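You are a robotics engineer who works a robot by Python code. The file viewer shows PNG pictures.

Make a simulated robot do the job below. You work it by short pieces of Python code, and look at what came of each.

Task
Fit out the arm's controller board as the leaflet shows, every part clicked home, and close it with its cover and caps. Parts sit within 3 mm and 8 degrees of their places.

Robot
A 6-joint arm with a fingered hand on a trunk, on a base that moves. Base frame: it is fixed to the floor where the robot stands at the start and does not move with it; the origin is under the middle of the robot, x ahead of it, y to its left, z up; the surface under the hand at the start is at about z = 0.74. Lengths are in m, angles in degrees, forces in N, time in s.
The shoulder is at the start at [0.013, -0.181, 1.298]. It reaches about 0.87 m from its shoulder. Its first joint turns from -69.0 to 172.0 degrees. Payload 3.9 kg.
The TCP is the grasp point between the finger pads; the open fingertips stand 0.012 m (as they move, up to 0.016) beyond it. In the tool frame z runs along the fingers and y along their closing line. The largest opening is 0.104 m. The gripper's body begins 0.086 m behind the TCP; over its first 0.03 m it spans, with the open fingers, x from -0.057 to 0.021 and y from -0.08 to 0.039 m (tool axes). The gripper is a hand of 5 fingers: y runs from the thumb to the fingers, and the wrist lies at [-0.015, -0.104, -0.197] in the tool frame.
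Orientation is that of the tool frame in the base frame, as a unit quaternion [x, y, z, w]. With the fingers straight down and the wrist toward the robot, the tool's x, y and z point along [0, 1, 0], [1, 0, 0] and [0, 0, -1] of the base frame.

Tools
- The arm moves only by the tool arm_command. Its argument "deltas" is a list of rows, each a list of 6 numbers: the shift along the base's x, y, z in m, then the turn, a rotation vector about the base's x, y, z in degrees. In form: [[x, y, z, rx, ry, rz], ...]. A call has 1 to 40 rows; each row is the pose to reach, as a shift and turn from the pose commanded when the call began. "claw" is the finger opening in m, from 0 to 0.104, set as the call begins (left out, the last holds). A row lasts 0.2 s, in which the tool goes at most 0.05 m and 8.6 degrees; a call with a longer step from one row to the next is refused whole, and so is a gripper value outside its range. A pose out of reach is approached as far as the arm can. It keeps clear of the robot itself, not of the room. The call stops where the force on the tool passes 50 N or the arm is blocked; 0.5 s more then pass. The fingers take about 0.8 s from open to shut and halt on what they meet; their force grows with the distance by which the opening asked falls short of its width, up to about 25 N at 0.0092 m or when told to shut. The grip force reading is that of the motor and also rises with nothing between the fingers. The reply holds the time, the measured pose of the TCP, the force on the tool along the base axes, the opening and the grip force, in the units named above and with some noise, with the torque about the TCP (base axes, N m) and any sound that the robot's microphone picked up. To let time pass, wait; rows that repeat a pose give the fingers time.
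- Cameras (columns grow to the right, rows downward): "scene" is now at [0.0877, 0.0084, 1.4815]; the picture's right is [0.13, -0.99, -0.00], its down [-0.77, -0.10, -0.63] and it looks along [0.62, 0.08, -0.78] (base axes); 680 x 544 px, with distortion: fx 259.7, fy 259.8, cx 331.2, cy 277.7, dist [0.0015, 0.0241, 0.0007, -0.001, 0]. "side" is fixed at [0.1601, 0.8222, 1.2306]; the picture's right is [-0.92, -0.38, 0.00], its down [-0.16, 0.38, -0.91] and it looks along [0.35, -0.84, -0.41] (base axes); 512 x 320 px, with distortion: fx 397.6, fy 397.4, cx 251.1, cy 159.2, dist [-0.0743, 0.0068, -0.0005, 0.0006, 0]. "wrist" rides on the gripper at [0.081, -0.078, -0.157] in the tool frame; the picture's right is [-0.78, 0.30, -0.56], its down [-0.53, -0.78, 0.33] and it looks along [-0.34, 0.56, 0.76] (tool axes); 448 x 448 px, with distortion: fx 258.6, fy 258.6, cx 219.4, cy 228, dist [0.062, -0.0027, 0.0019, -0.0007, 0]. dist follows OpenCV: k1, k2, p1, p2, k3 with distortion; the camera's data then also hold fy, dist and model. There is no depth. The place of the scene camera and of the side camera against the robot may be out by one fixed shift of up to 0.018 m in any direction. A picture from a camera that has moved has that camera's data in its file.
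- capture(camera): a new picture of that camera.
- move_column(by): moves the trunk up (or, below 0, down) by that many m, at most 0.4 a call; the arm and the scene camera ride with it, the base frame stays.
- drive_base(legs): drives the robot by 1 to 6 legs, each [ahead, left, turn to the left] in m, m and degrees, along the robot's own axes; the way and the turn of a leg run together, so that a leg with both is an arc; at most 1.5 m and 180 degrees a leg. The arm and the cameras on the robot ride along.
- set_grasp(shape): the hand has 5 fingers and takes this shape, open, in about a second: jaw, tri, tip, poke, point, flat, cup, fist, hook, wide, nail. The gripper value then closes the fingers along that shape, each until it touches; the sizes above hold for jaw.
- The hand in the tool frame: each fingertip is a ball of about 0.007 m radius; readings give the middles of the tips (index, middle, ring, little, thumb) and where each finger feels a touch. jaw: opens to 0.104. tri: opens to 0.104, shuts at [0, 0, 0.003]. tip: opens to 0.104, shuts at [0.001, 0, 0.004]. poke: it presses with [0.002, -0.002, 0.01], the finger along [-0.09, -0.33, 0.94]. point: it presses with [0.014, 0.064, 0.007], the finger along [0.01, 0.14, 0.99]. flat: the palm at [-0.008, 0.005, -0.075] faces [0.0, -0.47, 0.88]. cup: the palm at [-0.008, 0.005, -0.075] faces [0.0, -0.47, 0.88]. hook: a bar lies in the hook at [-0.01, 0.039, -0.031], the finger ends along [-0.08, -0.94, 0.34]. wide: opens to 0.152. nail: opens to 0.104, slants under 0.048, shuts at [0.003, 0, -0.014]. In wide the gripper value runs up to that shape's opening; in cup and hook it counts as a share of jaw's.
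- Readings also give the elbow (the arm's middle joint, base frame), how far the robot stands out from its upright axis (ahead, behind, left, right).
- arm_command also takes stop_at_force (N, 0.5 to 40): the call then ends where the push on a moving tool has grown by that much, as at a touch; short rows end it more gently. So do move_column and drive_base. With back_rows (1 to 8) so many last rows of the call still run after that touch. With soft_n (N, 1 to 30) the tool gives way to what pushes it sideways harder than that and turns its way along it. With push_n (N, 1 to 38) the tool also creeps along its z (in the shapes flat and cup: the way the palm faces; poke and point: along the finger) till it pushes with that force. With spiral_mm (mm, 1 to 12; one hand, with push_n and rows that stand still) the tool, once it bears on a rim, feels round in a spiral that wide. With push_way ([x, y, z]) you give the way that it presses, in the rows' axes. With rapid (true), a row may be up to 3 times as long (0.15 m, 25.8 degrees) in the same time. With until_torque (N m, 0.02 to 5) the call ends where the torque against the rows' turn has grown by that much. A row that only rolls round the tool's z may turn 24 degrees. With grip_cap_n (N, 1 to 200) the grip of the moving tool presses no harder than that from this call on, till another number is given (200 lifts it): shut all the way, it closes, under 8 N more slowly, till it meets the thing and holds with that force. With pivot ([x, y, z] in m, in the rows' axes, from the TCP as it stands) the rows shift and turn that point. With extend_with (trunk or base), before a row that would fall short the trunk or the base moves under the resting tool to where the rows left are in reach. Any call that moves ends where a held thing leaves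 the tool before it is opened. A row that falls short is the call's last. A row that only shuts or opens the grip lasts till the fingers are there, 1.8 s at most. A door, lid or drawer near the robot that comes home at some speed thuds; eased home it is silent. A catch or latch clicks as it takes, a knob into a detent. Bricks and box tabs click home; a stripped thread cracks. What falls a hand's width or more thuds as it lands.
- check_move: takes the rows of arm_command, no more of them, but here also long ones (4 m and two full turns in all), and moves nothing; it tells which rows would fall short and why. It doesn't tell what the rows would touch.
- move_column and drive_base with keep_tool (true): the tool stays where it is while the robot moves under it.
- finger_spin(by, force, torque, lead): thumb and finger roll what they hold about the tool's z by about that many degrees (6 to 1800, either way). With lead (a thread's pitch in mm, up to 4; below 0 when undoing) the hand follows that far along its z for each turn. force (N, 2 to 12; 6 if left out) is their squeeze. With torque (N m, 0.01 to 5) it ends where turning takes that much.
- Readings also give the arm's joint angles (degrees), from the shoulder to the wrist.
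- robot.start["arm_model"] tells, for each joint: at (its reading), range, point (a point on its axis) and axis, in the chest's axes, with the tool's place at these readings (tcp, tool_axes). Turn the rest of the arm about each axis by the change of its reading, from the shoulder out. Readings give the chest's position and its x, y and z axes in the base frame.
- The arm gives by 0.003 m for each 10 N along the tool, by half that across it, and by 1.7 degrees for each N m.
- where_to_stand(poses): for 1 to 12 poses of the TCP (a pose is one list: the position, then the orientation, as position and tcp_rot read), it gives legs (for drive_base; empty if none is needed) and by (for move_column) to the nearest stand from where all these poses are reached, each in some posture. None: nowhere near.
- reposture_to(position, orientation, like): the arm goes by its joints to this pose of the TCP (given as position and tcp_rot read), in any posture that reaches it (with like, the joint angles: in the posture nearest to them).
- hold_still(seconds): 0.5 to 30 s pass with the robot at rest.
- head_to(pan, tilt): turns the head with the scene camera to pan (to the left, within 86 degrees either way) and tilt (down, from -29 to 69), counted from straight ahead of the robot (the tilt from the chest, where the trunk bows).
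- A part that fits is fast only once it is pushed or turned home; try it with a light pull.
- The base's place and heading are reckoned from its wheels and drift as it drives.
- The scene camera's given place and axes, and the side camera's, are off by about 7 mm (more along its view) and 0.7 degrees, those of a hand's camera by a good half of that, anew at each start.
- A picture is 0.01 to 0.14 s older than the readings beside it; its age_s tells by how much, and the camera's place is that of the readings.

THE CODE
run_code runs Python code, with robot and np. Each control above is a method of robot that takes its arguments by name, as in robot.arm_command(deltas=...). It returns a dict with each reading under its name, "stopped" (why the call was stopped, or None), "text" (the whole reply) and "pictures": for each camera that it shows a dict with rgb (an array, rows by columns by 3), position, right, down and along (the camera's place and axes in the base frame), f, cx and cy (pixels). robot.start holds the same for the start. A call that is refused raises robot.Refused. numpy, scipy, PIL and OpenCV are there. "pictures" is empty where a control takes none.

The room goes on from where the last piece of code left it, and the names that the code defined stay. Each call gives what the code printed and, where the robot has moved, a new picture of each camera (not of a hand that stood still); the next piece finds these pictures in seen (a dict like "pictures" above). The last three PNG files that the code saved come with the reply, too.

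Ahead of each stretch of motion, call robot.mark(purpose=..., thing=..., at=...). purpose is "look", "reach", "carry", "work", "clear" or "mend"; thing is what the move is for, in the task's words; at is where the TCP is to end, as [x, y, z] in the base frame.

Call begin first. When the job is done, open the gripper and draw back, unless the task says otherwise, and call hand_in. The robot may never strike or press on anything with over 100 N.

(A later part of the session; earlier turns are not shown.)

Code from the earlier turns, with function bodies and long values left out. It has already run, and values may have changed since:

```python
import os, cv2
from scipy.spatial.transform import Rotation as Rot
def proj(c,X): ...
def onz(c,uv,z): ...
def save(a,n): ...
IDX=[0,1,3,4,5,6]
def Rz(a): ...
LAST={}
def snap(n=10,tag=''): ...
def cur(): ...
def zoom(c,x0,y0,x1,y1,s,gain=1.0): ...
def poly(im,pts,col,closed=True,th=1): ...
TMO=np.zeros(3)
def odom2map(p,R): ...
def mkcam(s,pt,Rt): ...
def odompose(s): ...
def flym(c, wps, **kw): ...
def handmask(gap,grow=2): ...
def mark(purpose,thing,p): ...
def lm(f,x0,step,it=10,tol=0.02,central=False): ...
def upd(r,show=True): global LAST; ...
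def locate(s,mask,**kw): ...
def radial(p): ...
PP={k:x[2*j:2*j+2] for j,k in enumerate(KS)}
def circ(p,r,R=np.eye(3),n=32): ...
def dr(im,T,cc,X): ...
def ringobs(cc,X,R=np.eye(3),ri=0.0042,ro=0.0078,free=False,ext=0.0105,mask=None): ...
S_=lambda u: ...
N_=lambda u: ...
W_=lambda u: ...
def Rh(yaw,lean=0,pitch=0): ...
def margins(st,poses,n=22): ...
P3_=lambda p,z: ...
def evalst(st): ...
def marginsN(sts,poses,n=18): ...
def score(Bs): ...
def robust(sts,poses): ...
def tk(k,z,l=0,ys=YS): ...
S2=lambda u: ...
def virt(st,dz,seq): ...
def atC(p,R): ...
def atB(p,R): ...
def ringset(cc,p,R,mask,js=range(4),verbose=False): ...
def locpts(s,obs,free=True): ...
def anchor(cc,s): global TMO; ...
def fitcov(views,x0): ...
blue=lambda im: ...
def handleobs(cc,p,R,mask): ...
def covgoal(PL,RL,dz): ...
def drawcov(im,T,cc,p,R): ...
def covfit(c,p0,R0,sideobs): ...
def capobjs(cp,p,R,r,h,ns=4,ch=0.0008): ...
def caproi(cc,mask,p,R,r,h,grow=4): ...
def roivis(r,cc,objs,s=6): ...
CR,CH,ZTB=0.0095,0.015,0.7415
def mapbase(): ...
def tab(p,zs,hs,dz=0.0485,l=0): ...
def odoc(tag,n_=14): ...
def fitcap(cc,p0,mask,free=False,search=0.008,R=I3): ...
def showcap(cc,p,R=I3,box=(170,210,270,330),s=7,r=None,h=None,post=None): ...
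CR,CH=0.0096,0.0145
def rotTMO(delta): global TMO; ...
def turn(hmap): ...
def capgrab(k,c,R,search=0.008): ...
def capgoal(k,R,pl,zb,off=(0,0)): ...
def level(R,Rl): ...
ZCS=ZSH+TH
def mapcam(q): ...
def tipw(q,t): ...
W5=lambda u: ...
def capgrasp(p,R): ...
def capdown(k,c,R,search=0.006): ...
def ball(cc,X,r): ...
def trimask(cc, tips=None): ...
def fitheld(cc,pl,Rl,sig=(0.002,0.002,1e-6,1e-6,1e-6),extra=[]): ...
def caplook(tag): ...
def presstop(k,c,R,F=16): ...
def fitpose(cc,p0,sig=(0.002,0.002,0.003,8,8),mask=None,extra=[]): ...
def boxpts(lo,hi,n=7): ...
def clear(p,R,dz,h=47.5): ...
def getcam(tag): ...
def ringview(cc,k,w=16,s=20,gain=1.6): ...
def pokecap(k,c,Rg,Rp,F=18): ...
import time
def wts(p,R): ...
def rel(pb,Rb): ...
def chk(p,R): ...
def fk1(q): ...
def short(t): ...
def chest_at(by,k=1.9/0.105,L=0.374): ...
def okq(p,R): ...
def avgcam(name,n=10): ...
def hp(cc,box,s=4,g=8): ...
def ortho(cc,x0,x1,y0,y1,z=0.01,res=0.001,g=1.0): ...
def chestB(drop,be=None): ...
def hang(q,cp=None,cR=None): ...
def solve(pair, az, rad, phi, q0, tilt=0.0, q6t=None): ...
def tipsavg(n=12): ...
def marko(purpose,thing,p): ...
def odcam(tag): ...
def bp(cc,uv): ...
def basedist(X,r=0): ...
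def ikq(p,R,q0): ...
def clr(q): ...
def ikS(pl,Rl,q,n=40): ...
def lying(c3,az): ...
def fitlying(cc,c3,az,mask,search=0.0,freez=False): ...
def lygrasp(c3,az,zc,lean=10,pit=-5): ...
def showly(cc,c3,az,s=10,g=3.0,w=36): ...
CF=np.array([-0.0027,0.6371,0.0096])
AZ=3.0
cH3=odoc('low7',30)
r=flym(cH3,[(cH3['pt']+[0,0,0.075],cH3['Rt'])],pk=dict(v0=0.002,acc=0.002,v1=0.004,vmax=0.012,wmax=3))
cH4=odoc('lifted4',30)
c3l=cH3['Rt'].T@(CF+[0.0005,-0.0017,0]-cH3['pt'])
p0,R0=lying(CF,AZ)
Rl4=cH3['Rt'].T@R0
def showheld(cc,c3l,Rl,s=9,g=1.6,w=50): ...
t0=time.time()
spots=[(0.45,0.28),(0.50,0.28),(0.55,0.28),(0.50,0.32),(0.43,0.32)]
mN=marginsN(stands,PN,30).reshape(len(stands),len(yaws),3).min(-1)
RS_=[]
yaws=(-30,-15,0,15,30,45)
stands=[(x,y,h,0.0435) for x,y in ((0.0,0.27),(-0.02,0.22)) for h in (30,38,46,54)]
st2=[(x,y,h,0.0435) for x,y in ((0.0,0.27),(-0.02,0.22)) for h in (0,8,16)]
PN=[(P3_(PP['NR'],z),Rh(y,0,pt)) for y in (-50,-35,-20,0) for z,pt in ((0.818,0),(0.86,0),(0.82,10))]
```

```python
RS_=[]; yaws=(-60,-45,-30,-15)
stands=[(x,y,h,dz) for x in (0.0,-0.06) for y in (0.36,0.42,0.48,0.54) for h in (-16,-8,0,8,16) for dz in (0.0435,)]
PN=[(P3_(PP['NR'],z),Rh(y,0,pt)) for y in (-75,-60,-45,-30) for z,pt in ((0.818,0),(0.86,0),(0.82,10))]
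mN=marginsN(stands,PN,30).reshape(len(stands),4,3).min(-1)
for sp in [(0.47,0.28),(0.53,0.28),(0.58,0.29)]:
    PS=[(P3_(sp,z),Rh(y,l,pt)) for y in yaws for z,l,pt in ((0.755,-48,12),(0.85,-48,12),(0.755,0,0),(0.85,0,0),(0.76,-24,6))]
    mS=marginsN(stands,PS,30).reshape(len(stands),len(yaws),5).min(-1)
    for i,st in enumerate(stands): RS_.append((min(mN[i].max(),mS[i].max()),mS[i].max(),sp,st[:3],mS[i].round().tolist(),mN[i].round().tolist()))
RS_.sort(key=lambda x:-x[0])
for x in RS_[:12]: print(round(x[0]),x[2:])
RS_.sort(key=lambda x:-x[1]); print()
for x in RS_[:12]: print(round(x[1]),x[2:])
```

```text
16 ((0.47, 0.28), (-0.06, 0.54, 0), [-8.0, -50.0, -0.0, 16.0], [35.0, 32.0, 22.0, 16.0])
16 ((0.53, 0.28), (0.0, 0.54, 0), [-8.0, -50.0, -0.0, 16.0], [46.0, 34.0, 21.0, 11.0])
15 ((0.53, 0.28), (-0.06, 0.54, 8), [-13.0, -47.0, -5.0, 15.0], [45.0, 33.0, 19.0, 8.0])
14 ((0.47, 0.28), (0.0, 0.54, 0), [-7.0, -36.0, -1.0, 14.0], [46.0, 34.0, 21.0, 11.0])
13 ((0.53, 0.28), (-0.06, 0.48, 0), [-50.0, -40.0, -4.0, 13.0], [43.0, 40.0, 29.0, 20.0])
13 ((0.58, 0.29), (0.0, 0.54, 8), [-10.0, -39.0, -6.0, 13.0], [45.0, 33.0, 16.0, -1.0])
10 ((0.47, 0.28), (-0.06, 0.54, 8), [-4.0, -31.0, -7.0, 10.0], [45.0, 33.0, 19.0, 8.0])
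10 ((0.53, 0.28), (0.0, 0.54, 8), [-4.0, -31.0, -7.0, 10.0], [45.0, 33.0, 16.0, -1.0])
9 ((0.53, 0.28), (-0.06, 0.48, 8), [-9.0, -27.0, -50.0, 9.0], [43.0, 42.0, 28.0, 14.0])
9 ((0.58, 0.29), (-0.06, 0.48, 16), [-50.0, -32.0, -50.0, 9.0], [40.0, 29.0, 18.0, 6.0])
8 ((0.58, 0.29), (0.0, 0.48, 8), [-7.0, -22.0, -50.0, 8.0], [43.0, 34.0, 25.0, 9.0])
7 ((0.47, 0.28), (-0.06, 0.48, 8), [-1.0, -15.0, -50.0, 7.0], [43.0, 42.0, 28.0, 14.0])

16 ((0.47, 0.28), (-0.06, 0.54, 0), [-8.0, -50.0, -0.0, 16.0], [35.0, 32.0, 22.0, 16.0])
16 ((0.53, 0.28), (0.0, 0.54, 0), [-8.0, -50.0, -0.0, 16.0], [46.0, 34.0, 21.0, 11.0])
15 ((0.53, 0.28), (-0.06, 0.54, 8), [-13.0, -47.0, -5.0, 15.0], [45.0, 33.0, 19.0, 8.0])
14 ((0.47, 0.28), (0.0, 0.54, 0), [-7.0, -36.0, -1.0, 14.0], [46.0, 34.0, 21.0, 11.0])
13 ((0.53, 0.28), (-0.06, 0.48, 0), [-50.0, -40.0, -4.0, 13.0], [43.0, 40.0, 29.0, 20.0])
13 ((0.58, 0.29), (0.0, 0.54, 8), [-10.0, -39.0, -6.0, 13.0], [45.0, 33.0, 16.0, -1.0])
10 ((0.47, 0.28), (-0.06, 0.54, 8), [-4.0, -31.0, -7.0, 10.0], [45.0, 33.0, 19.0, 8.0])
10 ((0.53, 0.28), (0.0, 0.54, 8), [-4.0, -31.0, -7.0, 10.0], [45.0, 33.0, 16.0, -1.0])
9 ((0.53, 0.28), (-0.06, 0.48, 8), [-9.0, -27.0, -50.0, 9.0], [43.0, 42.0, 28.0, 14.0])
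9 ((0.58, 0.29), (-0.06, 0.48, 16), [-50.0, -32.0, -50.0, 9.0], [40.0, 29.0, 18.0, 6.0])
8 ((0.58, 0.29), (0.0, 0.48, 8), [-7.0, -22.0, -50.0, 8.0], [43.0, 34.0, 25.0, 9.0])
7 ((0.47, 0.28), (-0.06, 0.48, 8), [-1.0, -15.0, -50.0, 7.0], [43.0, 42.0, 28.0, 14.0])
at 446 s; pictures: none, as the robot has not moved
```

```python
for st in [(-0.03,0.54,0,0.0435),(-0.03,0.54,-10,0.0435),(-0.03,0.62,-5,0.0435),(-0.03,0.62,-20,0.0435)]:
    print(st)
    for y in (-30,-15,0,15):
        m,q,bb,sv=margins(st,[(P3_((0.48,0.29),z),Rh(y,l,pt)) for z,l,pt in ((0.755,-48,10),(0.83,-48,10),(0.755,0,0))],35)
        print('  ',y,m.round(),q.round().astype(int).tolist(),bb.round())
print('cover top')
for st in [(-0.02,0.24,5,0.0435),(-0.04,0.2,0,0.0435),(-0.04,0.15,0,0.0435)]:
    print(st)
    for y in (-30,-15,0,15,30):
        m,q,bb,sv=margins(st,[(P3_((0.44,-0.055),z),Rh(y,l,pt)) for z,l,pt in ((0.822,-48,10),(0.88,-48,10),(0.822,0,0))],35)
        print('  ',y,m.round(),q.round().astype(int).tolist(),bb.round())
```

```text
(-0.03, 0.54, 0, 0.0435)
   -30 [ 2. 11. 13.] [[3, 9, 70, 46, -12, 17], [-2, 9, 86, 22, -21, 42], [14, -3, 63, -29, -47, 44]] [76. 77. 22.]
   -15 [17. 21. 21.] [[8, 17, 64, 82, -27, -18], [1, 18, 85, 58, -31, 11], [13, -1, 67, -14, -44, 22]] [128. 126.  35.]
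   0 [33. 34. 26.] [[20, 21, 45, 95, -46, -40], [9, 24, 74, 80, -44, -12], [13, 3, 70, 3, -45, -1]] [164. 163.  53.]
   15 [-50.  45.  29.] [[41, 21, 10, 94, -63, -62], [21, 24, 57, 88, -62, -30], [14, 6, 70, 20, -49, -23]] [180. 186.  76.]
(-0.03, 0.54, -10, 0.0435)
   -30 [ 8. 18. -7.] [[11, 3, 63, 54, -18, 0], [5, 1, 82, 30, -28, 23], [20, -11, 52, -35, -41, 41]] [ 50.  34. -11.]
   -15 [24. 29. -1.] [[18, 9, 53, 77, -34, -26], [11, 8, 77, 56, -39, 0], [20, -9, 57, -18, -40, 15]] [99. 83. -1.]
   0 [-50.  36.  10.] [[37, 12, 22, 90, -50, -52], [20, 13, 65, 72, -52, -18], [20, -6, 60, 0, -43, -10]] [141. 122.  16.]
   15 [-50.  28.  20.] [[47, 12, 8, 85, -62, -61], [35, 14, 40, 78, -67, -38], [23, -3, 59, 16, -48, -32]] [140. 149.  39.]
(-0.03, 0.62, -5, 0.0435)
   -30 [ 9. 14. 25.] [[11, 16, 60, 76, -19, -10], [4, 17, 80, 45, -24, 25], [19, 2, 56, -20, -43, 36]] [128. 120.  58.]
   -15 [27. 27. 27.] [[23, 21, 39, 99, -38, -40], [11, 23, 72, 75, -37, -5], [19, 4, 60, -3, -41, 12]] [173. 165.  72.]
   0 [-50.  42.  30.] [[38, 22, 15, 99, -56, -57], [23, 26, 54, 89, -54, -27], [20, 7, 61, 15, -44, -12]] [184. 194.  92.]
   15 [-50. -50.  34.] [[42, 22, 14, 91, -69, -58], [36, 25, 35, 88, -71, -42], [22, 11, 59, 30, -48, -35]] [188. 212. 115.]
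(-0.03, 0.62, -20, 0.0435)
   -30 [17. 23.  5.] [[28, 5, 38, 81, -27, -32], [18, 3, 68, 48, -33, 4], [32, -10, 35, -30, -33, 33]] [95. 64.  8.]
   -15 [-50.  31.  12.] [[30, 8, 39, 79, -40, -35], [27, 8, 56, 67, -46, -17], [32, -8, 40, -9, -34, 3]] [128. 108.  19.]
   0 [-50. -50.  18.] [[41, 9, 23, 80, -53, -47], [49, 11, 16, 80, -58, -47], [34, -5, 40, 10, -38, -25]] [134. 137.  37.]
   15 [-50. -50.  20.] [[54, 9, 1, 76, -63, -62], [55, 10, 10, 74, -70, -53], [40, -3, 32, 26, -43, -49]] [129. 135.  59.]
cover top
(-0.02, 0.24, 5, 0.0435)
   -30 [ 1.  8. 31.] [[-16, 21, 90, 19, -11, 59], [-19, 25, 101, 9, -18, 73], [-1, 8, 93, -15, -63, 41]] [140. 165.  69.]
   -15 [ 9.  9. 35.] [[-13, 32, 90, 74, -19, 10], [-18, 37, 101, 57, -19, 33], [-2, 12, 96, -2, -59, 25]] [200. 222.  95.]
   0 [26. 22. 41.] [[-5, 38, 79, 102, -36, -20], [-11, 45, 93, 96, -32, -4], [-3, 18, 97, 12, -57, 9]] [225. 256. 123.]
   15 [47. 43. 46.] [[7, 37, 64, 105, -57, -34], [0, 44, 80, 106, -53, -22], [-3, 23, 97, 28, -57, -9]] [227. 252. 150.]
   30 [27. 40. 49.] [[25, 34, 39, 97, -79, -49], [14, 40, 64, 102, -75, -33], [0, 27, 95, 42, -59, -27]] [234. 245. 172.]
(-0.04, 0.2, 0, 0.0435)
   -30 [ 9. 18.  5.] [[-7, 11, 90, 24, -19, 42], [-9, 12, 101, 17, -28, 51], [7, -4, 86, -24, -61, 35]] [84. 94.  9.]
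   -15 [19. 23. 17.] [[-4, 20, 88, 61, -29, 10], [-7, 23, 99, 50, -33, 26], [6, 0, 89, -10, -59, 18]] [136. 150.  28.]
   0 [33. 33. 27.] [[4, 26, 79, 83, -43, -13], [0, 29, 92, 76, -43, 2], [6, 4, 91, 4, -59, 0]] [168. 185.  53.]
   15 [50. 49. 32.] [[15, 27, 63, 90, -60, -29], [10, 31, 79, 88, -59, -16], [7, 9, 91, 19, -62, -17]] [186. 200.  80.]
   30 [22. 37. 36.] [[34, 24, 34, 86, -78, -49], [23, 28, 62, 89, -78, -30], [9, 13, 89, 32, -66, -33]] [202. 207. 105.]
(-0.04, 0.15, 0, 0.0435)
   -30 [ 10.  20. -20.] [[-7, 3, 91, 15, -20, 43], [-9, 3, 102, 10, -30, 48], [7, -11, 84, -32, -60, 37]] [ 38.  40. -33.]
   -15 [ 20.  26. -10.] [[-4, 12, 91, 49, -30, 14], [-7, 13, 102, 40, -36, 27], [6, -8, 88, -18, -58, 18]] [ 92. 100. -17.]
   0 [32. 34.  4.] [[2, 19, 84, 72, -42, -7], [-1, 21, 96, 64, -44, 7], [6, -4, 91, -4, -59, 0]] [130. 144.   6.]
   15 [44. 48. 20.] [[11, 21, 71, 83, -57, -23], [8, 25, 86, 79, -58, -10], [7, 1, 92, 11, -63, -17]] [155. 167.  33.]
   30 [40. 40. 28.] [[25, 21, 52, 84, -74, -38], [19, 24, 71, 84, -75, -24], [9, 5, 91, 24, -67, -32]] [172. 179.  60.]
at 446 s; pictures: none, as the robot has not moved
```

```python
ST4=(-0.04,0.55,0.); SP4=np.array([0.45,0.315]); RD=Rh(-8,-48,10)
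for z,R in ((0.755,RD),(0.85,RD),(0.755,Rh(-8))):
    m,q,bb,sv=margins((*ST4,0.0435),[(P3_(SP4,z),R)],35); print(z,m.round(),q.round())
m,q,bb,sv=margins((*ST4,0.0435),[(P3_(PP['NR'],z),Rh(y,0,pt)) for y in (-60,-45) for z,pt in ((0.818,0),(0.86,0),(0.82,10))],35); print(m.round(),q.round().astype(int).tolist())
pC=np.array([0.45,-0.25,0.42]); qc=np.array(LAST['joint angles'])[IDX]
for q0 in ([10,25,100,70,-40,0],[10,25,100,20,-40,40]):
    qC,e=ikq(pC,RD,q0); print(np.round(qC),round(e,2),clr(qC),np.round(hang(qC)[2][2],3))
for t in np.linspace(0,1,7):
    qq=qc*(1-t)+qC*t; p,R,P=hang(qq); print(round(t,2),np.round(p,3),np.round(R[:,2],2),clr(qq),'elbow',np.round(P[2],2))
b0=np.array(LAST['robot x, y, heading']); RB=Rz(b0[2]); print(chk(*rel(pC,RD)))
```

```text
0.755 [23.] [[  7.  18.  65.  86. -33. -23.]]
0.85 [26.] [[ -1.  21.  91.  63. -36.   8.]]
0.755 [15.] [[  9.  -1.  74.  -8. -45.  12.]]
[38. 45. 32. 31. 37. 21.] [[11, 38, 56, 8, -48, 55], [7, 42, 67, 12, -55, 56], [6, 36, 59, -8, -42, 69], [9, 41, 58, 21, -41, 36], [4, 46, 68, 24, -47, 40], [2, 40, 61, 5, -31, 52]]
[-11.  44. 123.  46. -12.  42.] 0.0 [191, 234, 247, 225] [ 0.006 -0.413  0.646]
[-11.  44. 123.  46. -12.  42.] 0.0 [191, 234, 247, 225] [ 0.006 -0.413  0.646]
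0.0 [ 0.282 -0.354  0.092] [-0.17 -0.1  -0.98] [56, 63, 88, 58] elbow [ 0.04 -0.29  0.55]
0.17 [ 0.351 -0.386  0.146] [ 0.17 -0.1  -0.98] [79, 105, 138, 103] elbow [ 0.03 -0.32  0.56]
0.33 [ 0.408 -0.384  0.21 ] [ 0.44  0.03 -0.9 ] [104, 146, 178, 144] elbow [ 0.02 -0.34  0.58]
0.5 [ 0.443 -0.357  0.274] [ 0.56  0.25 -0.79] [128, 184, 208, 185] elbow [ 0.01 -0.36  0.59]
0.67 [ 0.457 -0.319  0.33 ] [ 0.52  0.47 -0.71] [151, 215, 232, 200] elbow [ 0.01 -0.38  0.61]
0.83 [ 0.457 -0.281  0.378] [ 0.4   0.62 -0.67] [173, 240, 250, 209] elbow [ 0.01 -0.4   0.63]
1.0 [ 0.45 -0.25  0.42] [ 0.27  0.7  -0.66] [191, 234, 247, 225] elbow [ 0.01 -0.41  0.65]
would fall short: row 1 (row 1: joint 4 at its end (1 is at the shoulder); short by 0.361 m and 59.0 degrees; another posture of the arm reaches the last pose; with extend_with the robot looks for a place from which the rows are in reach)
fingertips at the last pose, as now bent (base frame): [[-0.187, 0.706, 0.425], [-0.176, 0.711, 0.413], [-0.11, 0.714, 0.444], [-0.1, 0.717, 0.438], [-0.171, 0.683, 0.415]]
at 446 s; pictures: scene, wrist, side
```

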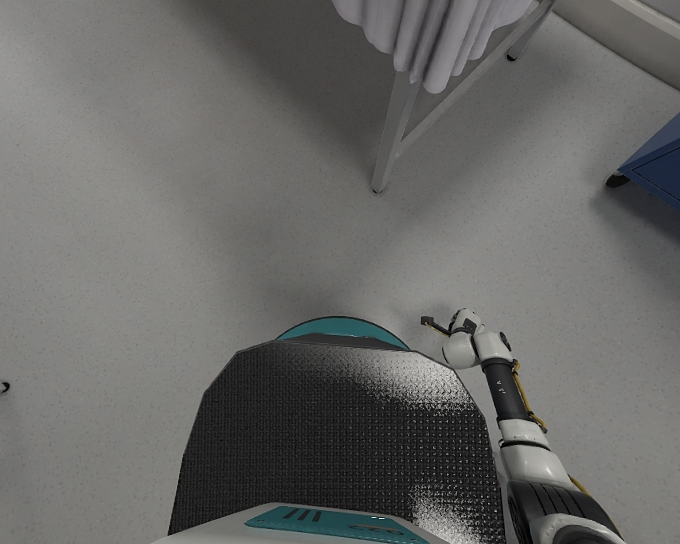

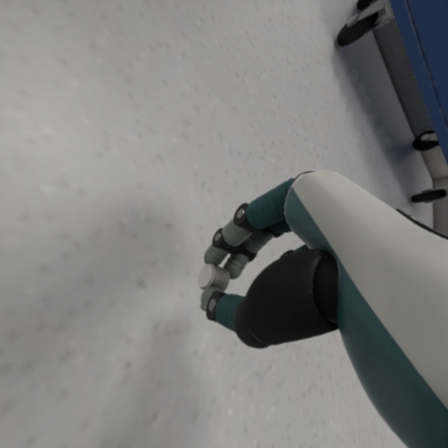

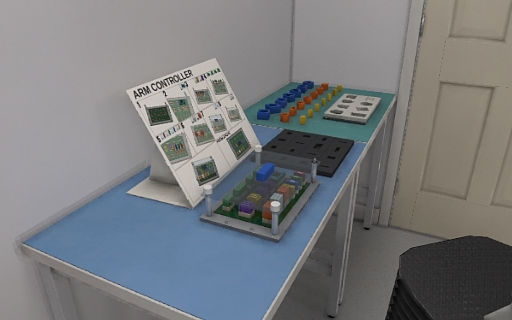

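```python
RC=Rh(6,-42,8); qC,e=ikq(pC,RC,qC); print(np.round(qC),e)
pO,RO=rel(pC,RC); marko('carry','cap',pO)
r=upd(robot.reposture_to(position=[float(v) for v in pO],orientation=[float(v) for v in Rot.from_matrix(RO).as_quat()],like=[float(v) for v in np.insert(qC,2,0.0)])); print(r['joint angles'],r['fingertips'])
cH5=odoc('carry4',16); save(showheld(cH5,c3l,Rl4,g=1.0),'a.png')
```

```text
[ -7.  58. 123.  76. -18.  15.] 2.220446049250313e-13
Traceback (most recent call last):
  File "code274", line 3, in <module>
    r=upd(robot.reposture_to(position=[float(v) for v in pO],orientation=[float(v) for v in Rot.from_matrix(RO).as_quat()],like=[float(v) for v in np.insert(qC,2,0.0)])); print(r['joint angles'],r['fingertips'])
          ~~~~~~~~~~~~~~~~~~^^^^^^^^^^^^^^^^^^^^^^^^^^^^^^^^^^^^^^^^^^^^^^^^^^^^^^^^^^^^^^^^^^^^^^^^^^^^^^^^^^^^^^^^^^^^^^^^^^^^^^^^^^^^^^^^^^^^^^^^^^^^^^^^^^^^^^^^^^^^
Refused: it found no way there; nothing moved
at 446 s; pictures: scene, wrist, side
```

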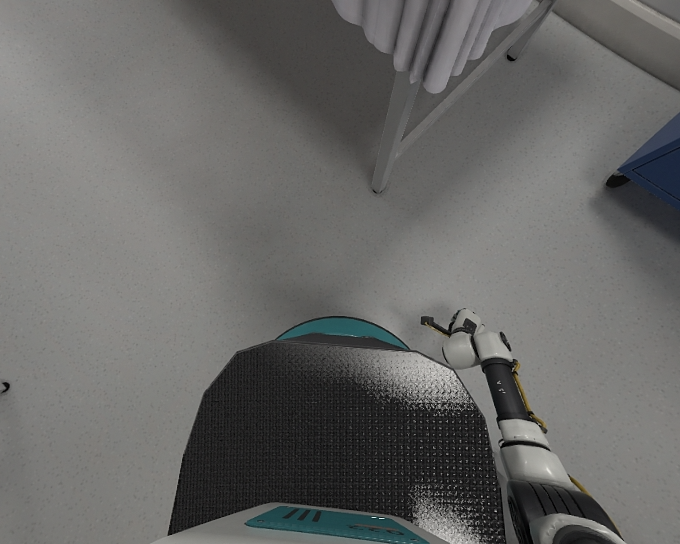

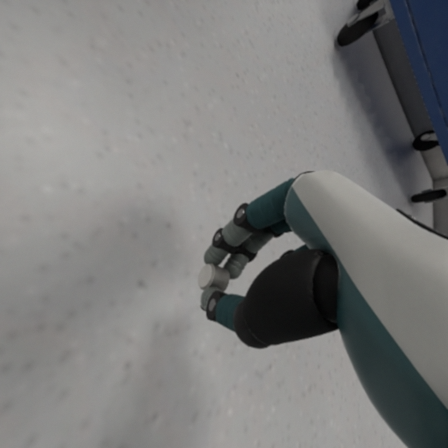

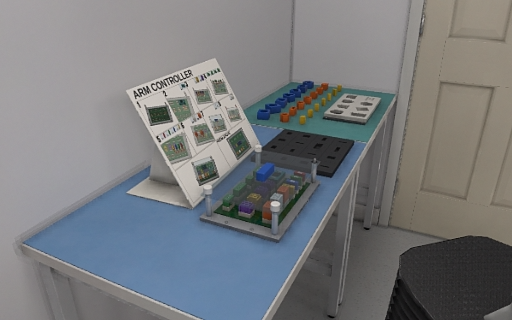

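```python
for pc_,Rc_ in [([0.46,-0.30,0.40],Rh(-15,0,0)),([0.48,-0.28,0.41],Rh(-8,-20,5)),([0.50,-0.25,0.42],Rh(-8,-30,5))]:
    qC,e=ikq(np.array(pc_),Rc_,[0,25,110,10,-45,20]); print(np.round(qC),round(e,2),clr(qC),chk(*rel(pc_,Rc_)).split('\n')[0][:200])
    qs=[qc+(qC-qc)*t for t in np.linspace(0,1,31)[1:]]; p0_,R0_,_=hang(qc)
    rows=[]
    for qq in qs:
        p,R,P=hang(qq); rows.append(list(map(float,np.r_[RB@(p-p0_),np.degrees(Rot.from_matrix(RB@R@R0_.T@RB.T).as_rotvec())])))
    print('   own path:',robot.check_move(deltas=rows)['text'].split('\n')[0][:300])
```

```text
[  9.  16. 127.  -1. -70.  26.] 0.0 [39, 240, 267, 227] would fall short: row 1 (row 1: joint 4 at its end (1 is at the shoulder); short by 0.307 m and 21.0 degrees; another posture of the arm reaches the last pose; with extend_with the robot looks for a p
   own path: every row is in reach
[  2.  35. 126.  23. -47.  38.] 0.0 [150, 261, 279, 241] would fall short: row 1 (row 1: joint 4 at its end (1 is at the shoulder); short by 0.35 m and 38.0 degrees; another posture of the arm reaches the last pose; with extend_with the robot looks for a pl
   own path: every row is in reach
[  6.  33. 125.  32. -45.  37.] 0.0 [137, 268, 285, 258] would fall short: row 1 (row 1: joint 4 at its end (1 is at the shoulder); short by 0.377 m and 45.0 degrees; another posture of the arm reaches the last pose; with extend_with the robot looks for a p
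   own path: every row is in reach
at 446 s; pictures: scene, wrist, side
```

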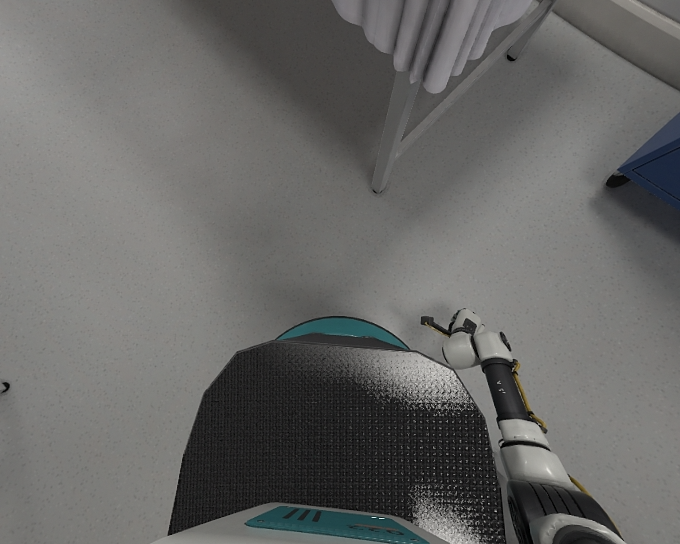

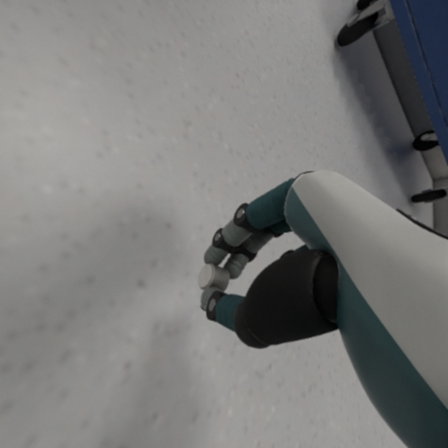

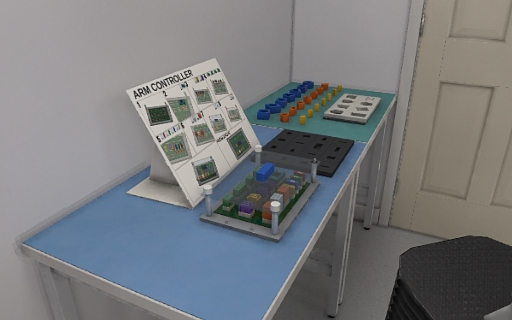

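```python
pC=np.array([0.48,-0.28,0.41]); RC=Rh(-8,-20,5); qC,e=ikq(pC,RC,[0,35,125,20,-45,35])
n=30; v=np.minimum(np.minimum(0.25+0.25*np.arange(n),0.25+0.25*np.arange(n)[::-1]),1.0); ts=np.cumsum(v)/v.sum(); rows=[]
for t in ts:
    p,R,P=hang(qc+(qC-qc)*t); rows.append(list(map(float,np.r_[RB@(p-p0_),np.degrees(Rot.from_matrix(RB@R@R0_.T@RB.T).as_rotvec())])))
t_=robot.check_move(deltas=rows)['text']; print(t_.split('\n')[0]); assert t_.startswith('every')
marko('carry','cap',rel(pC,RC)[0])
r=upd(robot.arm_command(deltas=rows)); print(r['joint angles'],np.round(qC),r['fingertips'])
cH5=odoc('carry4',16); save(showheld(cH5,c3l,Rl4,g=1.0),'a.png')
```

```text
every row is in reach
t 453.1 [-0.1651, 0.7371, 0.4099] F [0.0, 0.7, -0.3] gap 0.0108 4.0 touch: [[0.0079, 0.0081, 0.0044], [-0.0033, 0.009, 0.0035], -, -, [0.0014, -0.0089, 0.0051]]
[1.7, 34.5, 0.0, 126.6, 23.1, -47.2, 37.6] [  2.  35. 126.  23. -47.  38.] [[0.0086, 0.0127, 0.0039], [-0.0091, 0.0115, 0.0032], [-0.0244, -0.0045, -0.064], [-0.0358, -0.0058, -0.0693], [-0.0004, -0.0152, 0.0023]]
at 453 s; pictures: scene, wrist, side, a.png
```

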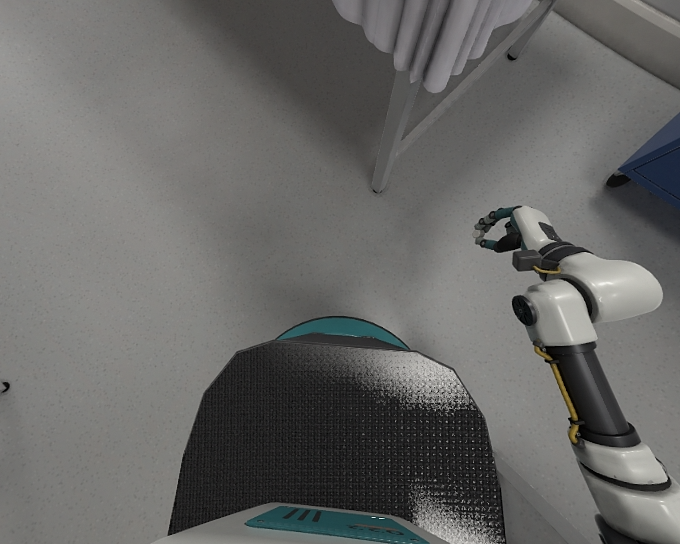

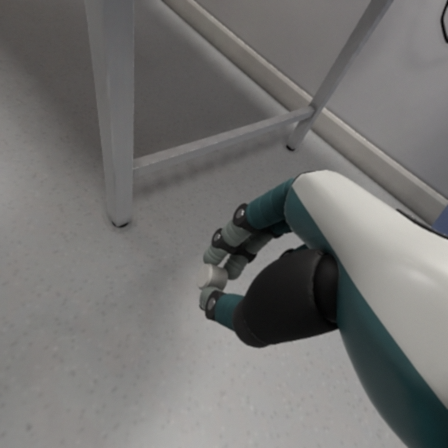

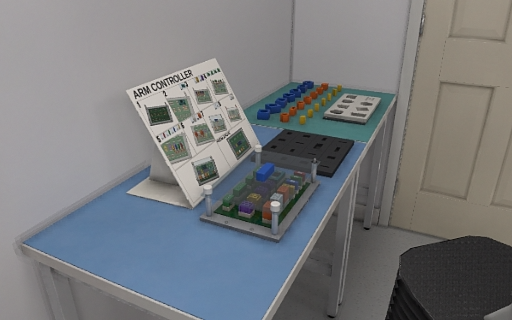

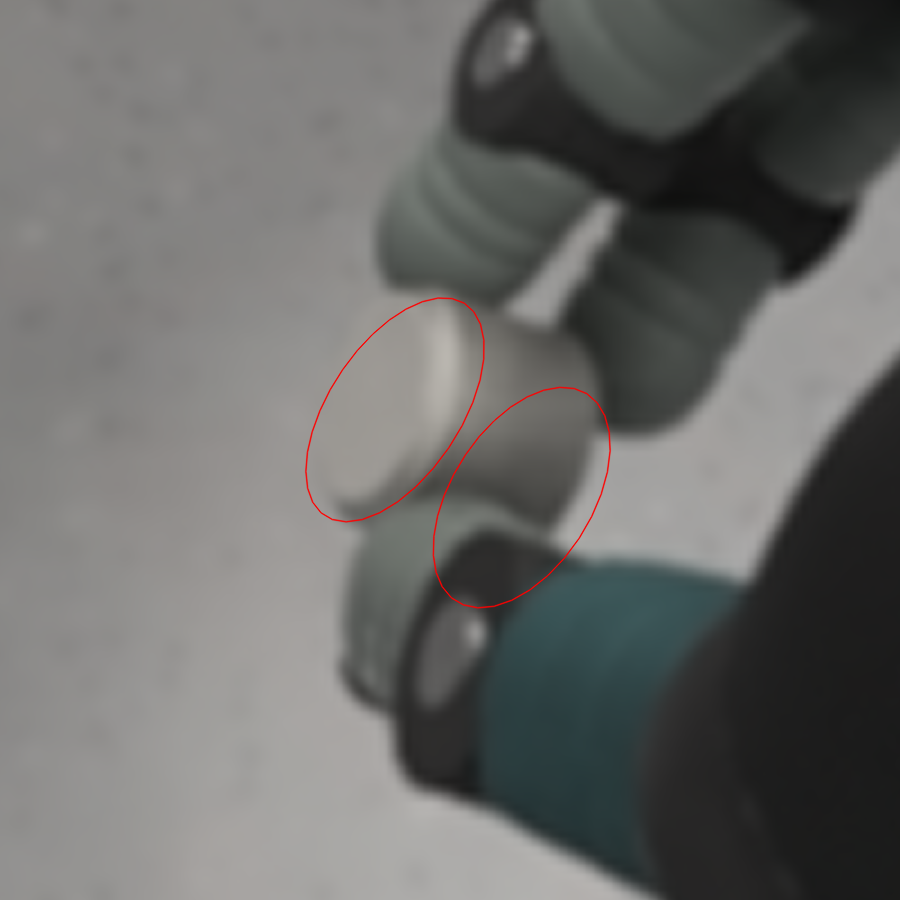

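```python
def toolcam(cc):
    q=dict(cc); Rt,pt=cc['Rt'],cc['pt']; q['position']=Rt.T@(cc['position']-pt)
    for k in ('right','down','along'): q[k]=Rt.T@cc[k]
    q['Rt']=np.eye(3); q['pt']=np.zeros(3); return q
def hpose(y):
    c3=np.array([y[0],y[1],y[2]]); a,b=np.radians(y[3:5]); h=np.array([-np.cos(a)*np.cos(b),np.sin(a)*np.cos(b),np.sin(b)])
    e1=np.cross([0,0,1.],h); e1/=np.linalg.norm(e1); return c3,np.c_[e1,np.cross(h,e1),h]
def fitly(cc,y0,sig=(0.002,0.002,0.0007,15,8)):
    q=toolcam(cc); tips=np.array(cc['tips']); y0=np.array(y0,float); sig=np.array(sig)
    def hull(X): uv=np.float32(proj(q,X)); return X[cv2.convexHull(uv,returnPoints=False).ravel()]
    bg=[dict(faces=[hull(np.vstack([ball(q,tips[i],0.0072),ball(q,tips[i]+[0,0.010,-0.010],0.008)]))]) for i in (1,0)]
    def pr(y):
        c3,R=hpose(y); return c3+R[:,2]*CH/2,R@np.diag([-1,1,-1.])
    ob=lambda y:bg+capobjs(q['position'],*pr(y),CR,CH,ns=6,ch=0.0012); y=y0.copy(); mk=trimask(cc)
    for rd in range(3):
        r=caproi(q,mk,*pr(y),CR,CH,grow=3)
        y,e=lm(lambda y:np.r_[r.solve(q,ob(y)),(y-y0)/sig*15],y,np.array([1.5e-4]*3+[0.7]*2),central=True)
    return y,e
ims=[]
for cc in (cH3,cH4,cH5):
    y,e=fitly(cc,[0.001,-0.0005,0.0055,10,8]); print(np.round(y*[1e3,1e3,1e3,1,1],1),round(e,1)); ims.append(showheld(cc,*hpose(y),s=8,g=1.3,w=28))
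save(np.hstack(ims),'a.png')
```

```text
[ 1.5 -1.2  4.7  6.1 11.4] 5.1
[ 0.6  0.9  6.3 10.4  5.2] 6.2
[ 2.   0.2  6.7  4.8 12.1] 6.6
at 453 s; pictures: a.png
```

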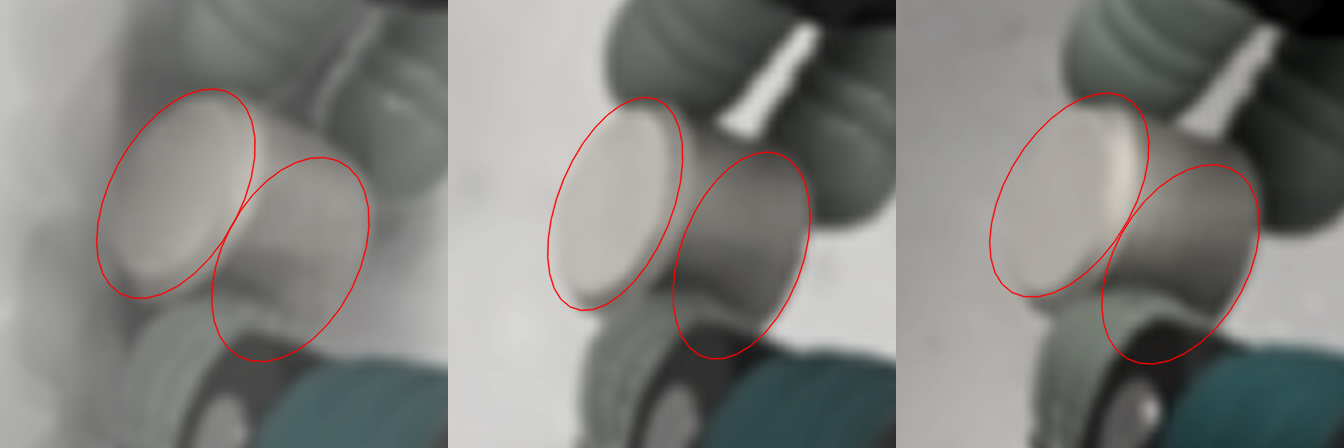

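```python
p_,R_=cur(); marko('carry','cap',p_+[0,0,0.44])
r=upd(robot.move_column(by=0.39)); print(r['joint angles'],r['fingertips'],r['trunk travel left (down, up)'])
assert r['finger_gap']>0.008 and not r['stopped']
r=upd(robot.move_column(by=0.05)); print(r['joint angles'],r['fingertips'],r['trunk travel left (down, up)'],r['chest position'])
cH6=odoc('carry4b',16); save(np.hstack([showheld(cc,*hpose([0.0015,0.0005,0.0063,9,8]),s=10,g=1.0,w=32) for cc in (cH5,cH6)]),'a.png')
scE=mapcam(avgcam('scene',8))
```

```text
t 458.4 [-0.1628, 0.7369, 0.7973] F [0.9, 0.3, -0.8] gap 0.0108 4.6 touch: [[0.0082, 0.008, 0.0042], [-0.0027, 0.0106, 0.0026], -, -, [0.0019, -0.0088, 0.0054]]
[0.0, 17.5, 0.0, 98.1, 27.2, -52.4, 15.3] [[0.0086, 0.0127, 0.0039], [-0.0086, 0.0105, 0.0028], [-0.0244, -0.0045, -0.064], [-0.0358, -0.0058, -0.0693], [-0.0004, -0.0152, 0.0023]] [-0.392, 0.065]
t 459.6 [-0.1654, 0.7371, 0.8474] F [0.5, -0.7, -0.9] gap 0.0108 5.1 touch: [[0.0076, 0.0078, 0.0051], [-0.0031, 0.0098, 0.0028], -, -, [0.002, -0.009, 0.0052]]
[-0.1, 17.2, 0.0, 97.1, 27.3, -52.1, 14.8] [[0.0086, 0.0127, 0.0039], [-0.0086, 0.0105, 0.0028], [-0.0244, -0.0045, -0.064], [-0.0358, -0.0058, -0.0693], [-0.0004, -0.0152, 0.0023]] [-0.442, 0.015] [-0.0925, 0.1649, 1.341]
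at 460 s; pictures: scene, wrist, side, a.png
```

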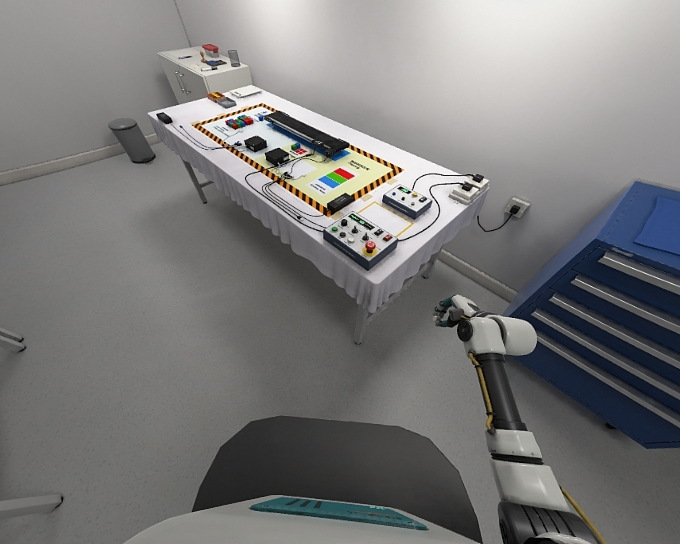

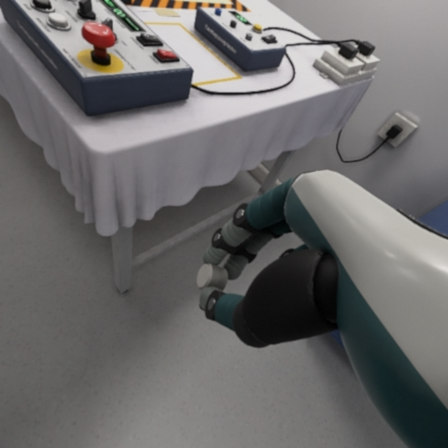

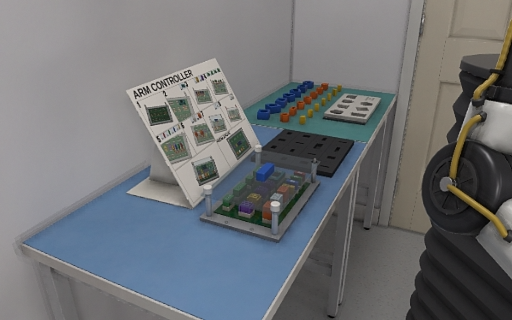

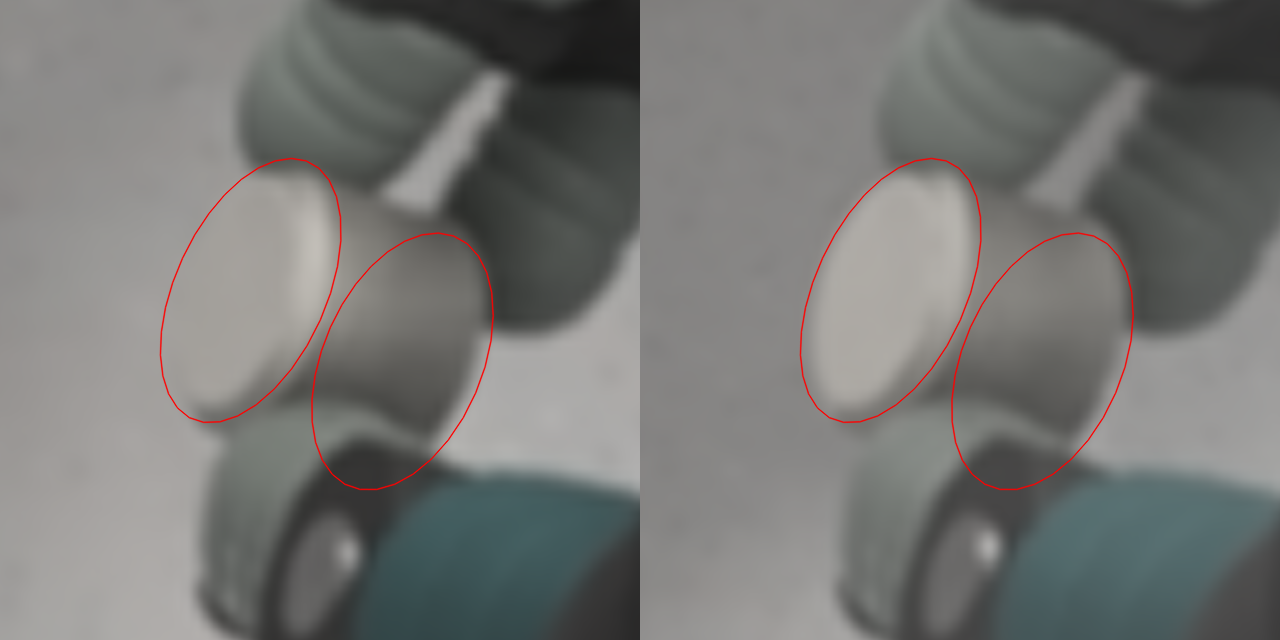

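```python
mb=mapbase(); tgt=np.array([-0.02,0.55]); th=np.radians(0-mb[2]); d=Rz(-mb[2])@P3_(tgt-mb[:2],0); v=Rz(-np.degrees(th)/2)@d/(np.sin(th/2)/(th/2)); print(mb,v,np.degrees(th))
mark('carry','cap',P3_(tgt,0)+[0.48,-0.28,0.847]); h0=LAST['robot x, y, heading'][2]
r=upd(robot.drive_base(legs=[[float(v[0]),float(v[1]),float(np.degrees(th))]])); print(r['robot x, y, heading']); rotTMO(0.037*(r['robot x, y, heading'][2]-h0)); print(mapbase())
c=odoc('table4',16); print(c['pt']); im=c['rgb'].copy()
for k in PP: poly(im,proj(c,circ(P3_(PP[k],ZCS+CH),CR)),(255,0,0))
save(cv2.resize(im,None,fx=2,fy=2),'a.png')
```

```text
[ -0.1087   0.1992 128.3295] [0.441  0.0908 0.    ] -128.3295315850325
t 465.3 [0.4804, 0.2826, 0.8496] F [0.5, 0.7, 0.1] gap 0.0108 5.3 touch: [[0.0078, 0.0089, 0.0049], [-0.0029, 0.0097, 0.0025], -, -, [0.0021, -0.0096, 0.0047]] cut short: leg 1
[-0.0109, 0.5367, 3.2]
[-0.0213  0.5531  1.0896]
[0.4597 0.2807 0.8495]
at 465 s; pictures: scene, wrist, side, a.png
```

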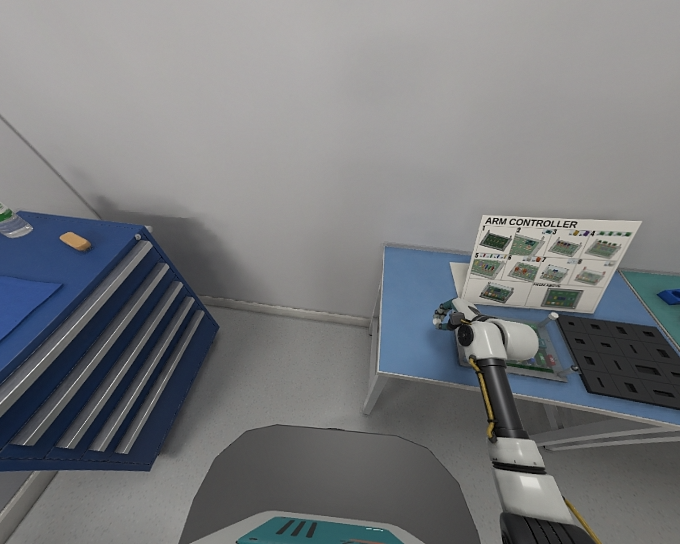

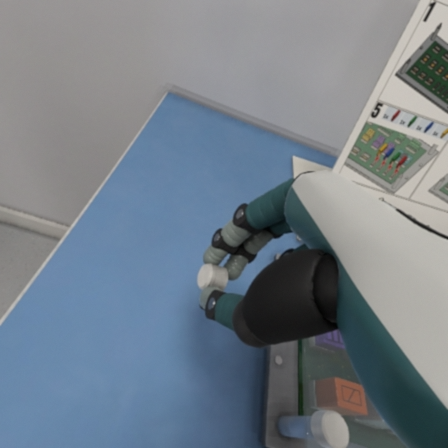

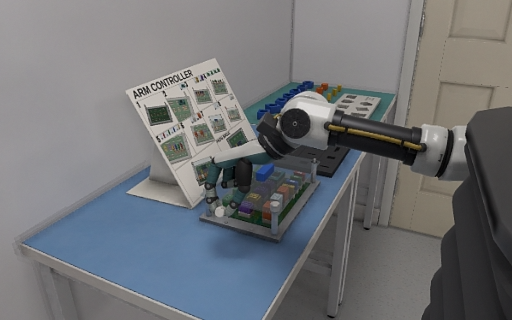

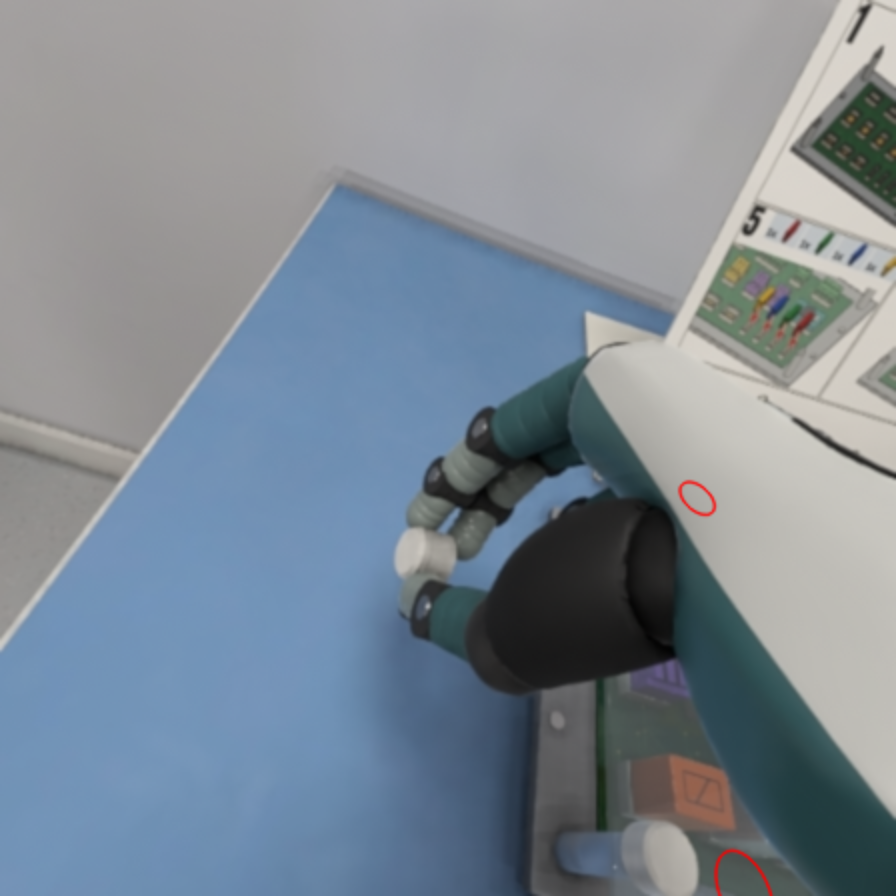

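```python
s=snap(20,'table4'); c=mkcam(s,*odom2map(*odompose(s)))
LMk=[([332,429.5],P3_(PP['NL'],ZCS+CH)),([293,156.5],np.array([0.787,0.114,0.744])),([168,92],np.array([0.8666,0.3616,ZTB]))]
A=np.array([onz(c,np.array(uv,float),X[2])[:2] for uv,X in LMk]); B=np.array([X[:2] for uv,X in LMk]); print(B-A)
Ac,Bc=A-A.mean(0),B-B.mean(0); a=np.degrees(np.arctan2((Ac[:,0]*Bc[:,1]-Ac[:,1]*Bc[:,0]).sum(),(Ac*Bc).sum())); t_=B.mean(0)-Rz(a)[:2,:2]@A.mean(0); print(a,t_,A@Rz(a)[:2,:2].T+t_-B)
TMO=np.r_[Rz(a)[:2,:2]@TMO[:2]+t_,TMO[2]+a]; print(TMO,mapbase())
c=locate(s,handmask(0.02,5),free=True,scene=False); anchor(c,s); print(mapbase())
im=c['rgb'].copy(); poly(im,proj(c,circ(P3_(PP['NL'],ZCS+CH),CR)),(255,0,0)); save(im,'a.png')
y4,e=fitly(c,[0.0015,0.0003,0.0063,9,8]); print(np.round(y4*[1e3,1e3,1e3,1,1],1),e); save(showheld(c,*hpose(y4),s=12,g=1.2,w=32),'b.png')
```

```text
[[-0.0029 -0.0271]
 [-0.0054 -0.0395]
 [ 0.0061 -0.0446]]
-2.1349251652561736 [-0.0096 -0.0115] [[ 0.      0.0008]
 [ 0.0011 -0.0016]
 [-0.0011  0.0008]]
[-0.0391  0.006  -4.2453] [-0.0103  0.542  -1.0453]
 loc table4 tcp [0.4598 0.2535 0.849 ] rot [19.27 -7.29 -3.99] corr [-0.4  1.5 -0.5] [-0.1   0.08 -0.15] nL 14 eL 0.03 nS 0 eS None
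 TMO [-0.0402  0.0089 -4.3953]
[-0.01    0.5448 -1.1953]
[ 1.4  1.1  6.8 13.7  2.1] 6.019343929154658
at 465 s; pictures: a.png, b.png
```

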